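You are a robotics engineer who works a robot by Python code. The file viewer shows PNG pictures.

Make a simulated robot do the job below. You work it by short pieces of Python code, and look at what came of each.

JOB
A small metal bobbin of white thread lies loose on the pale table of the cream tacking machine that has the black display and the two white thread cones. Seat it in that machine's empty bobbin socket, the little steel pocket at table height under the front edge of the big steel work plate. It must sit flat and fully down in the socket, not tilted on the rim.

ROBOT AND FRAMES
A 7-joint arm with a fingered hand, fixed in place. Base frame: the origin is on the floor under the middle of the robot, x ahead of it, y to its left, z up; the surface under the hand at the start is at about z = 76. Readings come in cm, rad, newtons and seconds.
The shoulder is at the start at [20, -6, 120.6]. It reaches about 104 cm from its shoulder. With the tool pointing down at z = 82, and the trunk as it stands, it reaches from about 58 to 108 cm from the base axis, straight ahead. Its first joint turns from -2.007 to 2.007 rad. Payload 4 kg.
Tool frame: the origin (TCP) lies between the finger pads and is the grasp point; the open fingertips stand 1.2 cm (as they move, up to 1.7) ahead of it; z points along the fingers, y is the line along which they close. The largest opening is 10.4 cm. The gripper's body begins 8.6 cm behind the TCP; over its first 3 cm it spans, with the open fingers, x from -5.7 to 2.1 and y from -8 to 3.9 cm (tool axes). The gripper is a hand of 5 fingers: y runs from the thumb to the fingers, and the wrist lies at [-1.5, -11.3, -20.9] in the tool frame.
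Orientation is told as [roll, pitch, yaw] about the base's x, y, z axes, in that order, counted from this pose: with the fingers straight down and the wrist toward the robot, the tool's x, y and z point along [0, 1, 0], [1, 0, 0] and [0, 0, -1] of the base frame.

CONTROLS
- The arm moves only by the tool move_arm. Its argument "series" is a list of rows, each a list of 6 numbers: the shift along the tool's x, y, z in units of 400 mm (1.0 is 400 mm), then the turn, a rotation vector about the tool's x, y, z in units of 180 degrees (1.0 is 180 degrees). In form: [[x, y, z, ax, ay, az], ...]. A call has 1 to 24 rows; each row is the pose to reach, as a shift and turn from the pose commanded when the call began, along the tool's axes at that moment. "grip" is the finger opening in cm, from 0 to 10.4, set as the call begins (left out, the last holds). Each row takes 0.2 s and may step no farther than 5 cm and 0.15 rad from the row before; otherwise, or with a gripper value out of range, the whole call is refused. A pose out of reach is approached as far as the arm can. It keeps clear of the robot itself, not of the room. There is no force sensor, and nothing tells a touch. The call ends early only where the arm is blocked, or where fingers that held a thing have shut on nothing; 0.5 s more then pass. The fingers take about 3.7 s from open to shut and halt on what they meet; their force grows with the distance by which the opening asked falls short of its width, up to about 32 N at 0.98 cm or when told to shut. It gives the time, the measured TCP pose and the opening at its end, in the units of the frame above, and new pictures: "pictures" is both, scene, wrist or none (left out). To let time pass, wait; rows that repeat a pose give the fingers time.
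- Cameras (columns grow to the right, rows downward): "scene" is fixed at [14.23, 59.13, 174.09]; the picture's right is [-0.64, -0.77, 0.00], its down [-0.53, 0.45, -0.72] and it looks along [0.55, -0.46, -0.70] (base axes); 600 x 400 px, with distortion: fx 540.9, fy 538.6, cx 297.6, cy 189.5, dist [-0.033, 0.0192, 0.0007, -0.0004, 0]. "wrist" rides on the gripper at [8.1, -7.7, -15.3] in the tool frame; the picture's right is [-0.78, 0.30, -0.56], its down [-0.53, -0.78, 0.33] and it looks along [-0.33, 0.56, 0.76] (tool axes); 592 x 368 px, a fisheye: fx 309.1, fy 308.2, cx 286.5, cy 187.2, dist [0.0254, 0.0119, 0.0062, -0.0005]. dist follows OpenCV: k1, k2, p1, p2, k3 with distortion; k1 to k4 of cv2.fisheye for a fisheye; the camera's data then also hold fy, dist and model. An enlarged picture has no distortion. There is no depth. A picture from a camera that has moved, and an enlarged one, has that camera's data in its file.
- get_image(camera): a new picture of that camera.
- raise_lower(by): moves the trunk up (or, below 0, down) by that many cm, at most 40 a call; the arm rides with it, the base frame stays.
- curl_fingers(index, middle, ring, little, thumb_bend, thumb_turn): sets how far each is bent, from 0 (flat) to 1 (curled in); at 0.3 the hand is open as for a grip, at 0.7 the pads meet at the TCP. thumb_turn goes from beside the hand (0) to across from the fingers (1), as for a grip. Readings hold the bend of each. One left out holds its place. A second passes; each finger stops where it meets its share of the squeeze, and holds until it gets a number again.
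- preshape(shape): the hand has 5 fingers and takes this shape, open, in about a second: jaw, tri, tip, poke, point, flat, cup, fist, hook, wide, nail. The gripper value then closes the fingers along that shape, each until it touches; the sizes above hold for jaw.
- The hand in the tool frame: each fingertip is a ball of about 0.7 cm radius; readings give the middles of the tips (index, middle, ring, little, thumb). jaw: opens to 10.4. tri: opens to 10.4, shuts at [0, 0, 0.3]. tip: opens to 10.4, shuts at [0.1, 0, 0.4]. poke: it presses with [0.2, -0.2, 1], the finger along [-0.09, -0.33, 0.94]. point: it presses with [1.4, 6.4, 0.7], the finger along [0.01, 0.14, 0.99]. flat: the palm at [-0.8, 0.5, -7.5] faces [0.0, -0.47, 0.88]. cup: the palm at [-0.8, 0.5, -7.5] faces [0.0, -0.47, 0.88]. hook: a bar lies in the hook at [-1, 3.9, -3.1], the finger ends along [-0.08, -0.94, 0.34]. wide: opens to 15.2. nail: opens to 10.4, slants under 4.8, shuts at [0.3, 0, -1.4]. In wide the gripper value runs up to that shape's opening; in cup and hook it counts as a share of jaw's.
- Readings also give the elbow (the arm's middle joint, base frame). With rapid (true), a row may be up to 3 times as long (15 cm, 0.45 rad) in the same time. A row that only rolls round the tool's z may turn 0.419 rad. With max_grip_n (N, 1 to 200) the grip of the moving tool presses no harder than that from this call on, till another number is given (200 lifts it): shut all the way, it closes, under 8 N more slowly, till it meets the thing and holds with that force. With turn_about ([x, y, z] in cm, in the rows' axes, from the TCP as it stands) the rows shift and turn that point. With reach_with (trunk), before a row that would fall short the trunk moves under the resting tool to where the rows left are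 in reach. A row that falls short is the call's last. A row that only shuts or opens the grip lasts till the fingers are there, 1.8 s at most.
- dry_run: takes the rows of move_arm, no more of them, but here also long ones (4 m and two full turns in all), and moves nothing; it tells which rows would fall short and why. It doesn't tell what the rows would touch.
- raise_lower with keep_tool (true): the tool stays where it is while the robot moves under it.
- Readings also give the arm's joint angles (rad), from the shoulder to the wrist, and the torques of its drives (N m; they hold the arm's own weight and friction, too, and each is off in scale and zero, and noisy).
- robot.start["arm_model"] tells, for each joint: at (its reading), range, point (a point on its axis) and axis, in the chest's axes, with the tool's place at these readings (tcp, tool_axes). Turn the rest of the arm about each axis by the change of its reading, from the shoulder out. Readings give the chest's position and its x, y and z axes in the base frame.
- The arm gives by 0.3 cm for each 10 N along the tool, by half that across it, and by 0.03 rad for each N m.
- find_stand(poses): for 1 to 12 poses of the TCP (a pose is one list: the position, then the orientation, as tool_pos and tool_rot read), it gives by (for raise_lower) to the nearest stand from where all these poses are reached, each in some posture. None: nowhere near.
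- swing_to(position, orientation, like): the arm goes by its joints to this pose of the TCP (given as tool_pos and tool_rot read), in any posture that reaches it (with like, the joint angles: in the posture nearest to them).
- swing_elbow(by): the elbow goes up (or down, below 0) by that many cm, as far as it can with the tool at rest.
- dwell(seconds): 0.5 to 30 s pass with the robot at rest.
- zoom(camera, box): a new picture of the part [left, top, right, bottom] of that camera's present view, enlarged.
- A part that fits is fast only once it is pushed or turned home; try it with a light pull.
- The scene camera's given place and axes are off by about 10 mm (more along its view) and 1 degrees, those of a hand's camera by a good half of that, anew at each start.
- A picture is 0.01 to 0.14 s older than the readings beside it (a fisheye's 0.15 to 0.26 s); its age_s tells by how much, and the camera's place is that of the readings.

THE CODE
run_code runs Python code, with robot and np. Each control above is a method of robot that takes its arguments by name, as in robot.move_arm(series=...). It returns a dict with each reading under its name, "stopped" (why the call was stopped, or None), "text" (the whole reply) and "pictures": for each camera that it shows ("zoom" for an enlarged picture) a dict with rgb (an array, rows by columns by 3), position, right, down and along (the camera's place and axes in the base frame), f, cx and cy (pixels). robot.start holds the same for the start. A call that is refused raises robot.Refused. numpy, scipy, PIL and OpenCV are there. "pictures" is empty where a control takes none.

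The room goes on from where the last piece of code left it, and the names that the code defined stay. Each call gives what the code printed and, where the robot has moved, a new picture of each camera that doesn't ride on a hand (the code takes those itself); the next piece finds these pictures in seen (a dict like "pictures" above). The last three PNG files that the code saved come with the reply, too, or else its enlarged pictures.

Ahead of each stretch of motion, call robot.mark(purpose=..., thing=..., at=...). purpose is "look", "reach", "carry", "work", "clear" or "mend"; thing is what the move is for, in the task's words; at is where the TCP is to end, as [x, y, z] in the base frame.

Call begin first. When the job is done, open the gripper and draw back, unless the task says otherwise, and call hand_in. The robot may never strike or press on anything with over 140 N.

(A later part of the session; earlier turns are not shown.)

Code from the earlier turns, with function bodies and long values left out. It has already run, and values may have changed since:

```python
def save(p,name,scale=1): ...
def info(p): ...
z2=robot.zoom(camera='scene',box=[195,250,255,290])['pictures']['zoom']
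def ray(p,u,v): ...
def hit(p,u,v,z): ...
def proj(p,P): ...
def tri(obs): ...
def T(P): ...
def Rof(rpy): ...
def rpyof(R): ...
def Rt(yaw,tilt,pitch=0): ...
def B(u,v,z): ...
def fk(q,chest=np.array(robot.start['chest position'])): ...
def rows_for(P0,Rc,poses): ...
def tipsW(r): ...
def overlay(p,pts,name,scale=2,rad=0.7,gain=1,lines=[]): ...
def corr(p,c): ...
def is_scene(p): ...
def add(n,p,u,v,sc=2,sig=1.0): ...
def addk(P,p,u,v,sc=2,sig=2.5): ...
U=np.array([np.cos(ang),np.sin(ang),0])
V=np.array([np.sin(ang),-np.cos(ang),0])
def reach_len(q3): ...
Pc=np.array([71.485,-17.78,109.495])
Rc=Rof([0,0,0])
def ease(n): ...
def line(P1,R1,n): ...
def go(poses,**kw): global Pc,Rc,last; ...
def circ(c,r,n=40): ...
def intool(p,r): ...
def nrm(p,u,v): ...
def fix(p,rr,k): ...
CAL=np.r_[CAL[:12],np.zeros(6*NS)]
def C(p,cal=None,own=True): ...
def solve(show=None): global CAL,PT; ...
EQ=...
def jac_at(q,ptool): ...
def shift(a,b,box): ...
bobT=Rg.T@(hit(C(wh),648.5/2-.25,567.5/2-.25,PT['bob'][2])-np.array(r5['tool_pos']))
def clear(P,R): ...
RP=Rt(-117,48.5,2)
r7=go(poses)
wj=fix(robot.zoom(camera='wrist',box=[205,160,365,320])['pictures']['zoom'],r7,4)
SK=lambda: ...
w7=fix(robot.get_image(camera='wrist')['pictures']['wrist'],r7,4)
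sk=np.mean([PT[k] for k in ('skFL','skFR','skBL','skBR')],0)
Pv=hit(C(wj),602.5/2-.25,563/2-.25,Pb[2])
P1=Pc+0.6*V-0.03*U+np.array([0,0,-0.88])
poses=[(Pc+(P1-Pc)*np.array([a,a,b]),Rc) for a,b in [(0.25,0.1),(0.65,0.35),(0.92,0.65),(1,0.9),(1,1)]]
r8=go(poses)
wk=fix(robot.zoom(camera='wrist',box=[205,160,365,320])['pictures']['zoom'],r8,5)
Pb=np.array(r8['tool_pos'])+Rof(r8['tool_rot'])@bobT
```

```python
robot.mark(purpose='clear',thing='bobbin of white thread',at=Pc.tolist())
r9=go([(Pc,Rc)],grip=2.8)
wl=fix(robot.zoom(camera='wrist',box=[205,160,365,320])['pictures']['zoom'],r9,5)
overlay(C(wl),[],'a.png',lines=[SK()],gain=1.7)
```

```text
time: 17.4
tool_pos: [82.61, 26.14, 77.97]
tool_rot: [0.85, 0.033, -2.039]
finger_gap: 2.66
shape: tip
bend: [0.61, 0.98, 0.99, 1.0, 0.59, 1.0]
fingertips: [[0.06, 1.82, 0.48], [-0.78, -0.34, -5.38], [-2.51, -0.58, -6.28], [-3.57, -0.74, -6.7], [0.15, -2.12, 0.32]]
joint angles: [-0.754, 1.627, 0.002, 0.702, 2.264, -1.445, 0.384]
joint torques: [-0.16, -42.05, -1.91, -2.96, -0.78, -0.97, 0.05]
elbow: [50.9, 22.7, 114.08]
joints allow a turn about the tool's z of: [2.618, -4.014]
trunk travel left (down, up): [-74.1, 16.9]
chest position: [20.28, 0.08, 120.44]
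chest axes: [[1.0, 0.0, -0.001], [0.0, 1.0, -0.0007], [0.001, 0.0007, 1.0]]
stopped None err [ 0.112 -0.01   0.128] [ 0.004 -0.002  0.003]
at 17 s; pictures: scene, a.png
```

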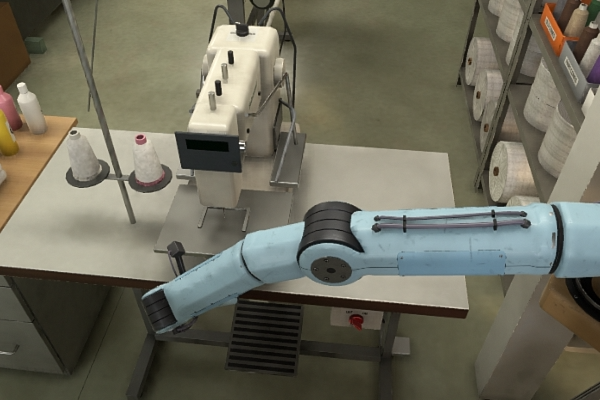

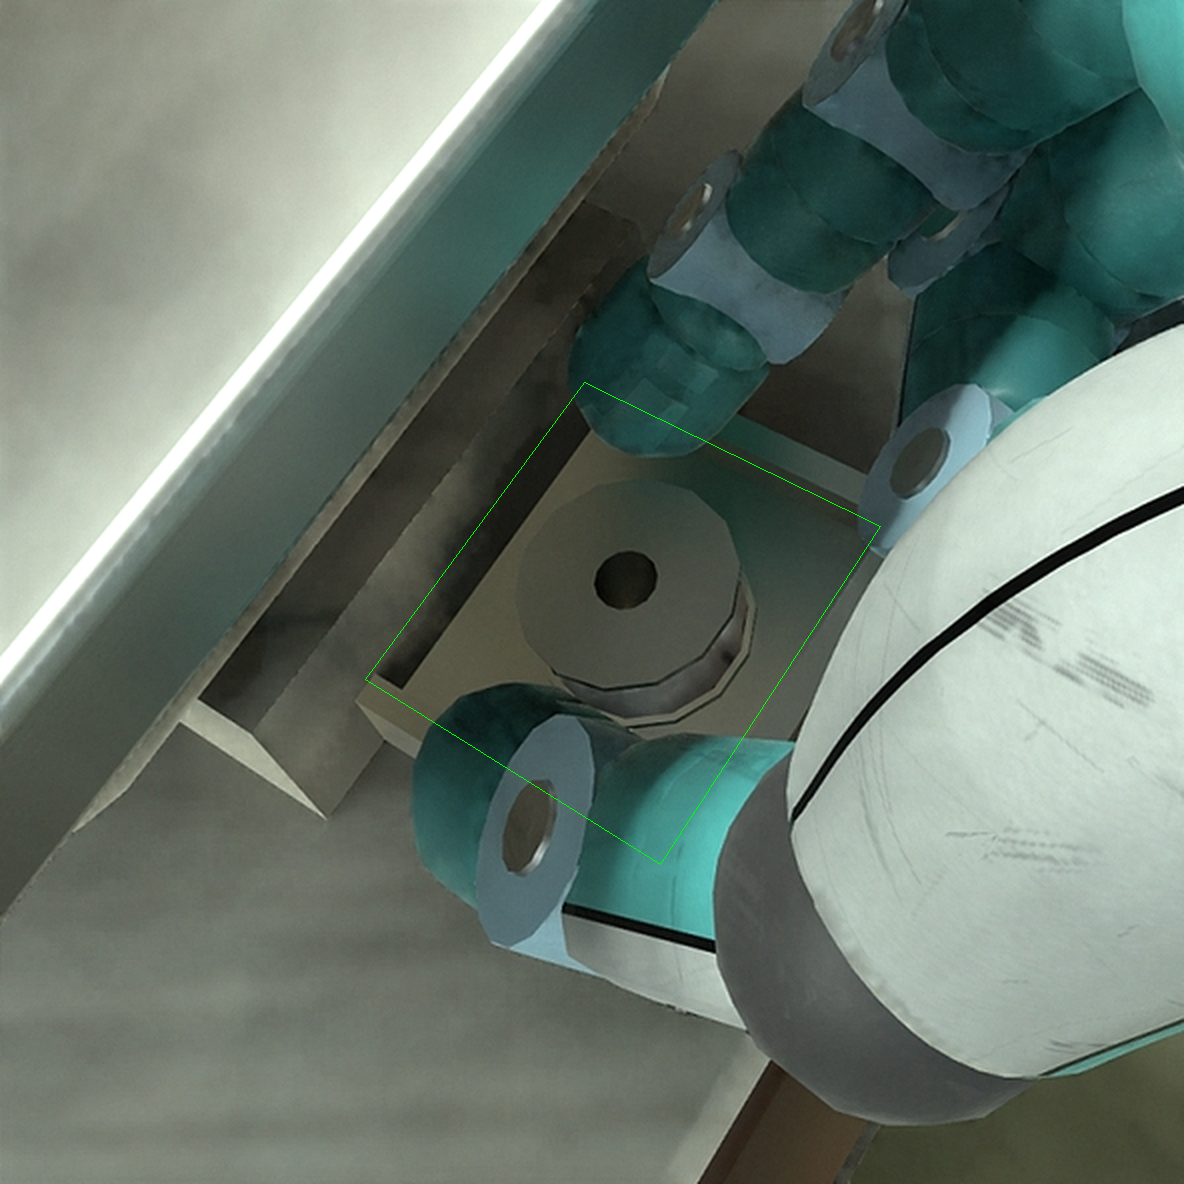

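```python
P1=Pc-15*Rc[:,2]
poses=line(P1,Rc,9)
poses=[(P+np.array([0,0,0.2])-5*U*e**2,R) for (P,R),e in zip(poses,ease(9))]
print([clear(P,R)[0] for P,R in poses])
robot.mark(purpose='clear',thing='bobbin of white thread',at=poses[-1][0].tolist())
r10=go(poses,grip=7.0)
w10=fix(robot.get_image(camera='wrist')['pictures']['wrist'],r10,6);save(w10,'b.png',2)
u,v=proj(C(w10),sk)[0];print(u,v)
wm=fix(robot.zoom(camera='wrist',box=[int(u-40),int(v-40),int(u+40),int(min(v+40,368))])['pictures']['zoom'],r10,6)
overlay(C(wm),[],'a.png',lines=[SK()],gain=1.7)
```

```text
[np.float64(1.43), np.float64(1.61), np.float64(1.9), np.float64(3.06), np.float64(4.9), np.float64(6.94), np.float64(8.76), np.float64(10.04), np.float64(10.52)]
time: 19.6
tool_pos: [68.75, 27.47, 87.89]
tool_rot: [0.851, 0.035, -2.038]
finger_gap: 6.85
shape: tip
bend: [0.43, 0.93, 0.95, 0.96, 0.43, 1.0]
fingertips: [[-0.03, 4.21, 0.44], [-0.78, -0.35, -4.81], [-2.33, -0.8, -5.47], [-3.65, -0.81, -6.28], [-0.02, -4.29, 0.36]]
joint angles: [-0.899, 1.216, 0.031, 1.391, 2.316, -1.347, 0.677]
joint torques: [-0.91, -39.76, -1.39, -1.71, -0.55, -1.17, 0.08]
elbow: [45.68, 26.38, 131.48]
joints allow a turn about the tool's z of: [2.618, -6.283]
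trunk travel left (down, up): [-74.1, 16.9]
chest position: [20.25, 0.09, 120.48]
chest axes: [[1.0, 0.0, -0.0008], [0.0, 1.0, -0.0007], [0.0008, 0.0007, 1.0]]
stopped None err [-0.045  0.065 -0.086] [0.005 0.    0.004]
178.37928771802478 308.6756514689118
at 20 s; pictures: scene, b.png, a.png
```

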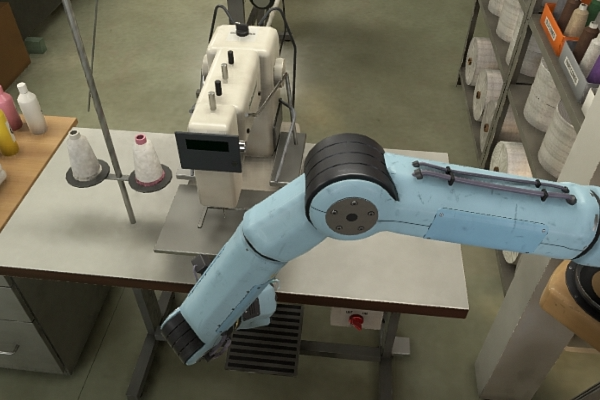

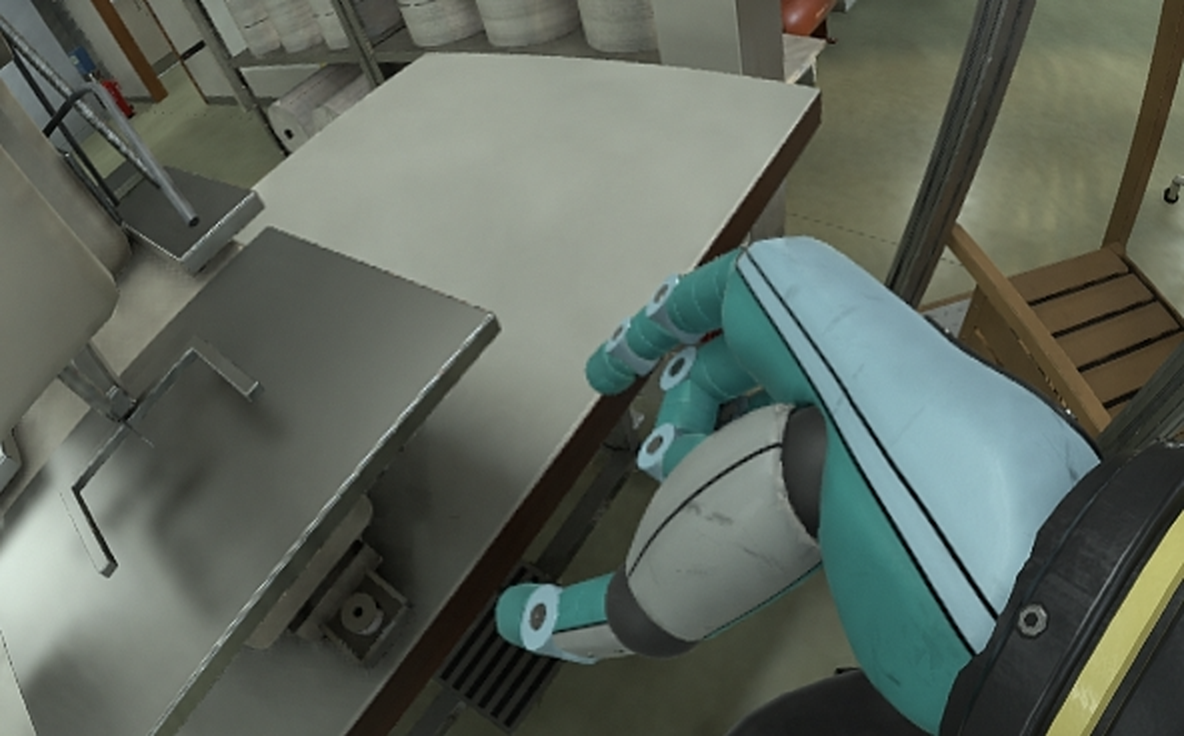

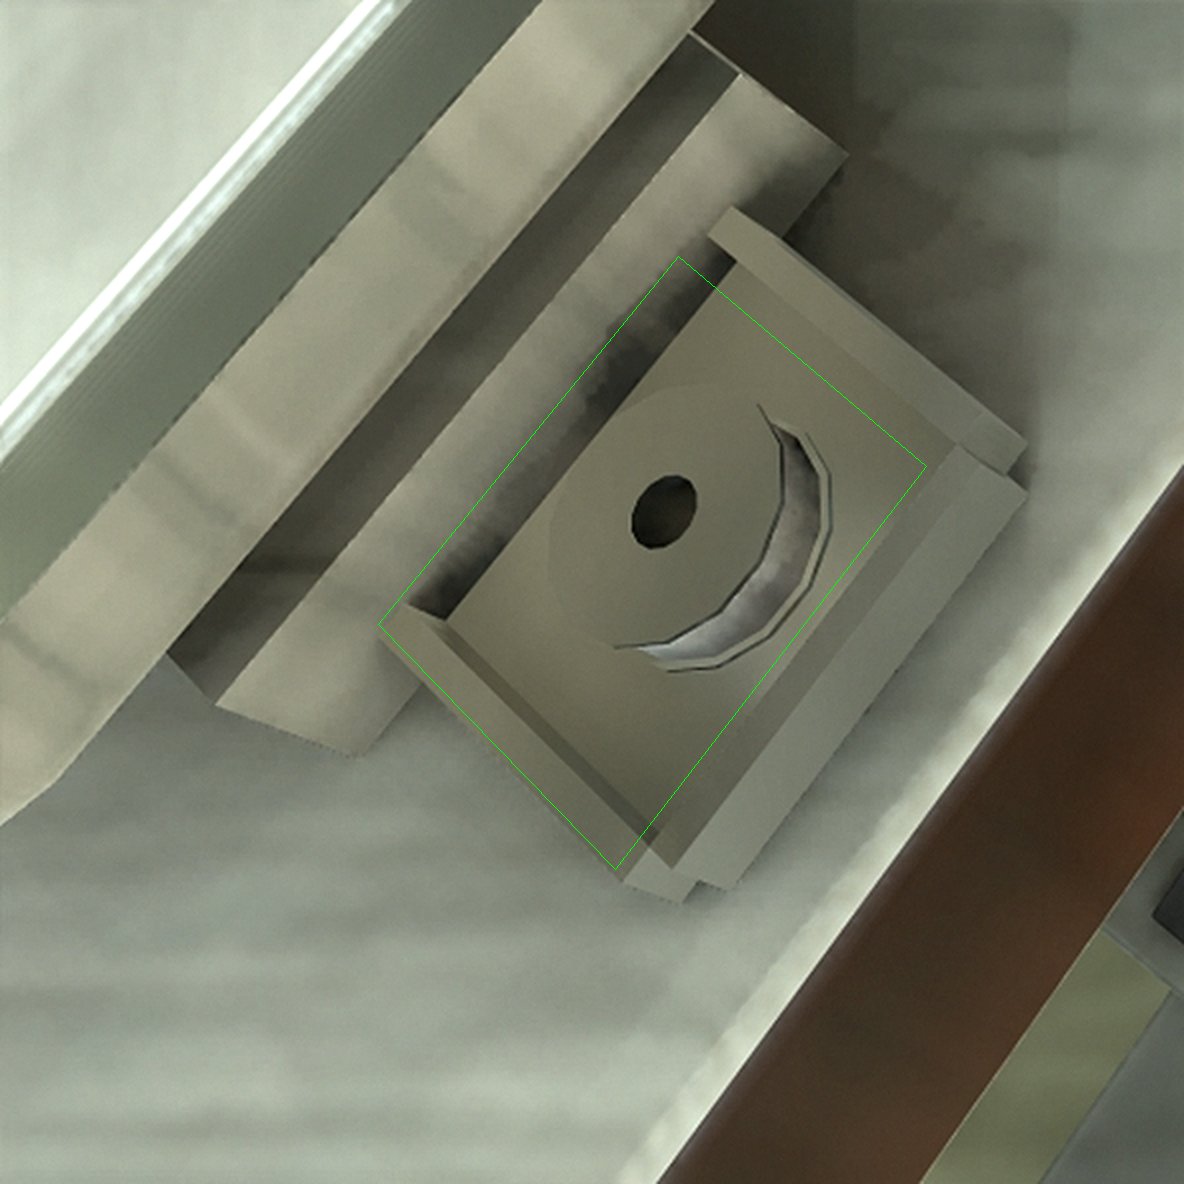

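```python
for n,a in [('blkTR',(742,74)),('blkTL',(216,705)),('blkBL',(357,757)),('blkBR',(848,154)),('skFR',(956,443)),('skBL',(409,603)),('skBR',(708,235)),('skFL',(649,846)),('flBL',(446,619)),('seat',(664,512))]: add(n,wm,*a,sig=2)
for n,a in [('blkTL',(253,738)),('blkBL',(327,820)),('skBL',(373,676)),('flBL',(402,690)),('seat',(626,580))]: add(n,wl,*a)
solve(show=['seat','flBL','skFR','blkBR'])
sk=np.mean([PT[k] for k in ('skFL','skFR','skBL','skBR')],0);print(T(PT['seat'])-T(sk),'top over floor',PT['seat'][2]-PT['flBL'][2])
overlay(C(wm),[],'a.png',lines=[SK(),circ(PT['seat'],1.05),circ(PT['seat']-[0,0,.8],1.05)],gain=1.7)
```

```text
cal [ 0.24   0.185 -2.113  0.009 -0.019 -0.015 -0.054  0.379  0.106  0.001
  0.001  0.007] 
sd [0.45  0.463 0.246 0.004 0.004 0.002 0.078 0.09  0.215 0.002 0.002 0.002] cost 47.969864428042804
blkBR [81.828 22.827 76.106] [-2.48   3.23  76.106] [0.087 0.118 0.21 ] [[-0.2, -0.2], [0.9, -0.2], [0.6, 0.3], [-1.3, 0.1]]
flBL [85.096 26.238 76.512] [ 2.243  3.129 76.512] [0.087 0.116 0.214] [[0.1, -0.3], [-1.8, -1.1], [0.2, 0.3], [0.5, -1.0], [0.4, 0.9]]
seat [82.728 26.107 77.204] [ 0.476  1.547 77.204] [0.085 0.123 0.221] [[-0.1, -0.2], [0.1, 0.1]]
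skFR [80.282 26.05  76.853] [-1.294 -0.142 76.853] [0.081 0.119 0.211] [[-0.4, 0.4], [0.6, -0.4], [-0.2, -0.0], [-0.1, 0.5]]
known [ 1.1  0.2 -0.1  0.1 -0.1 -1.   0.1 -0.   0.1  0.1 -0.3  0.3 -0.4 -0.3
  0.1 -0.6 -0.4  0.3 -0.3 -0.2  0.3 -0.  -0.4 -0.5]
[-0.038 -0.027  0.352] top over floor 0.6918585989919563
at 20 s; pictures: a.png
```

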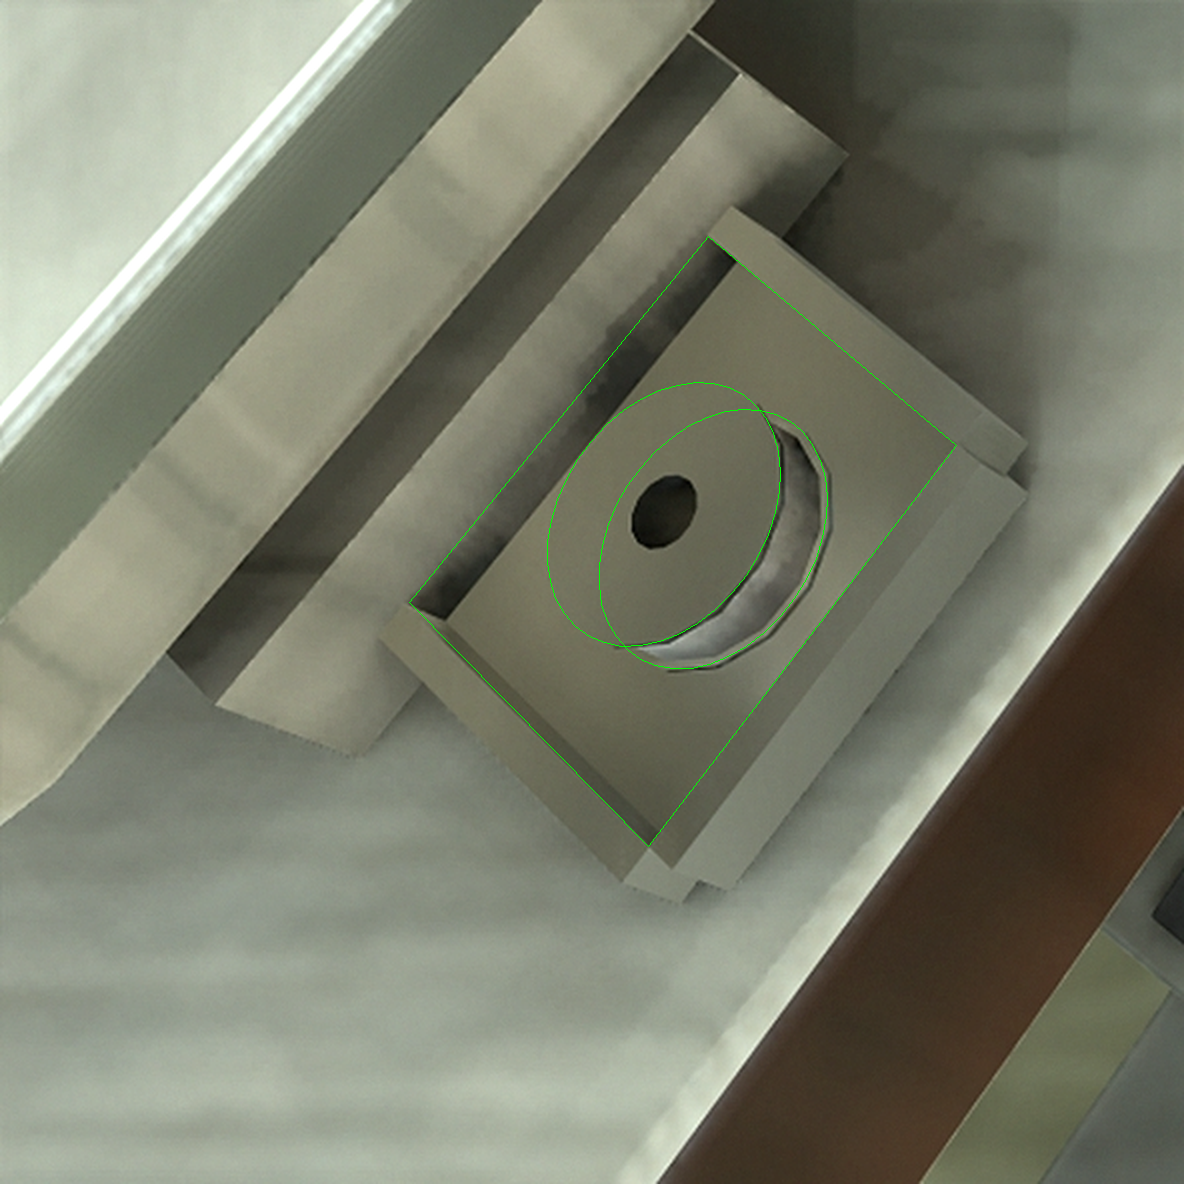

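Request:
hand_in()

```text
Handed in.
```

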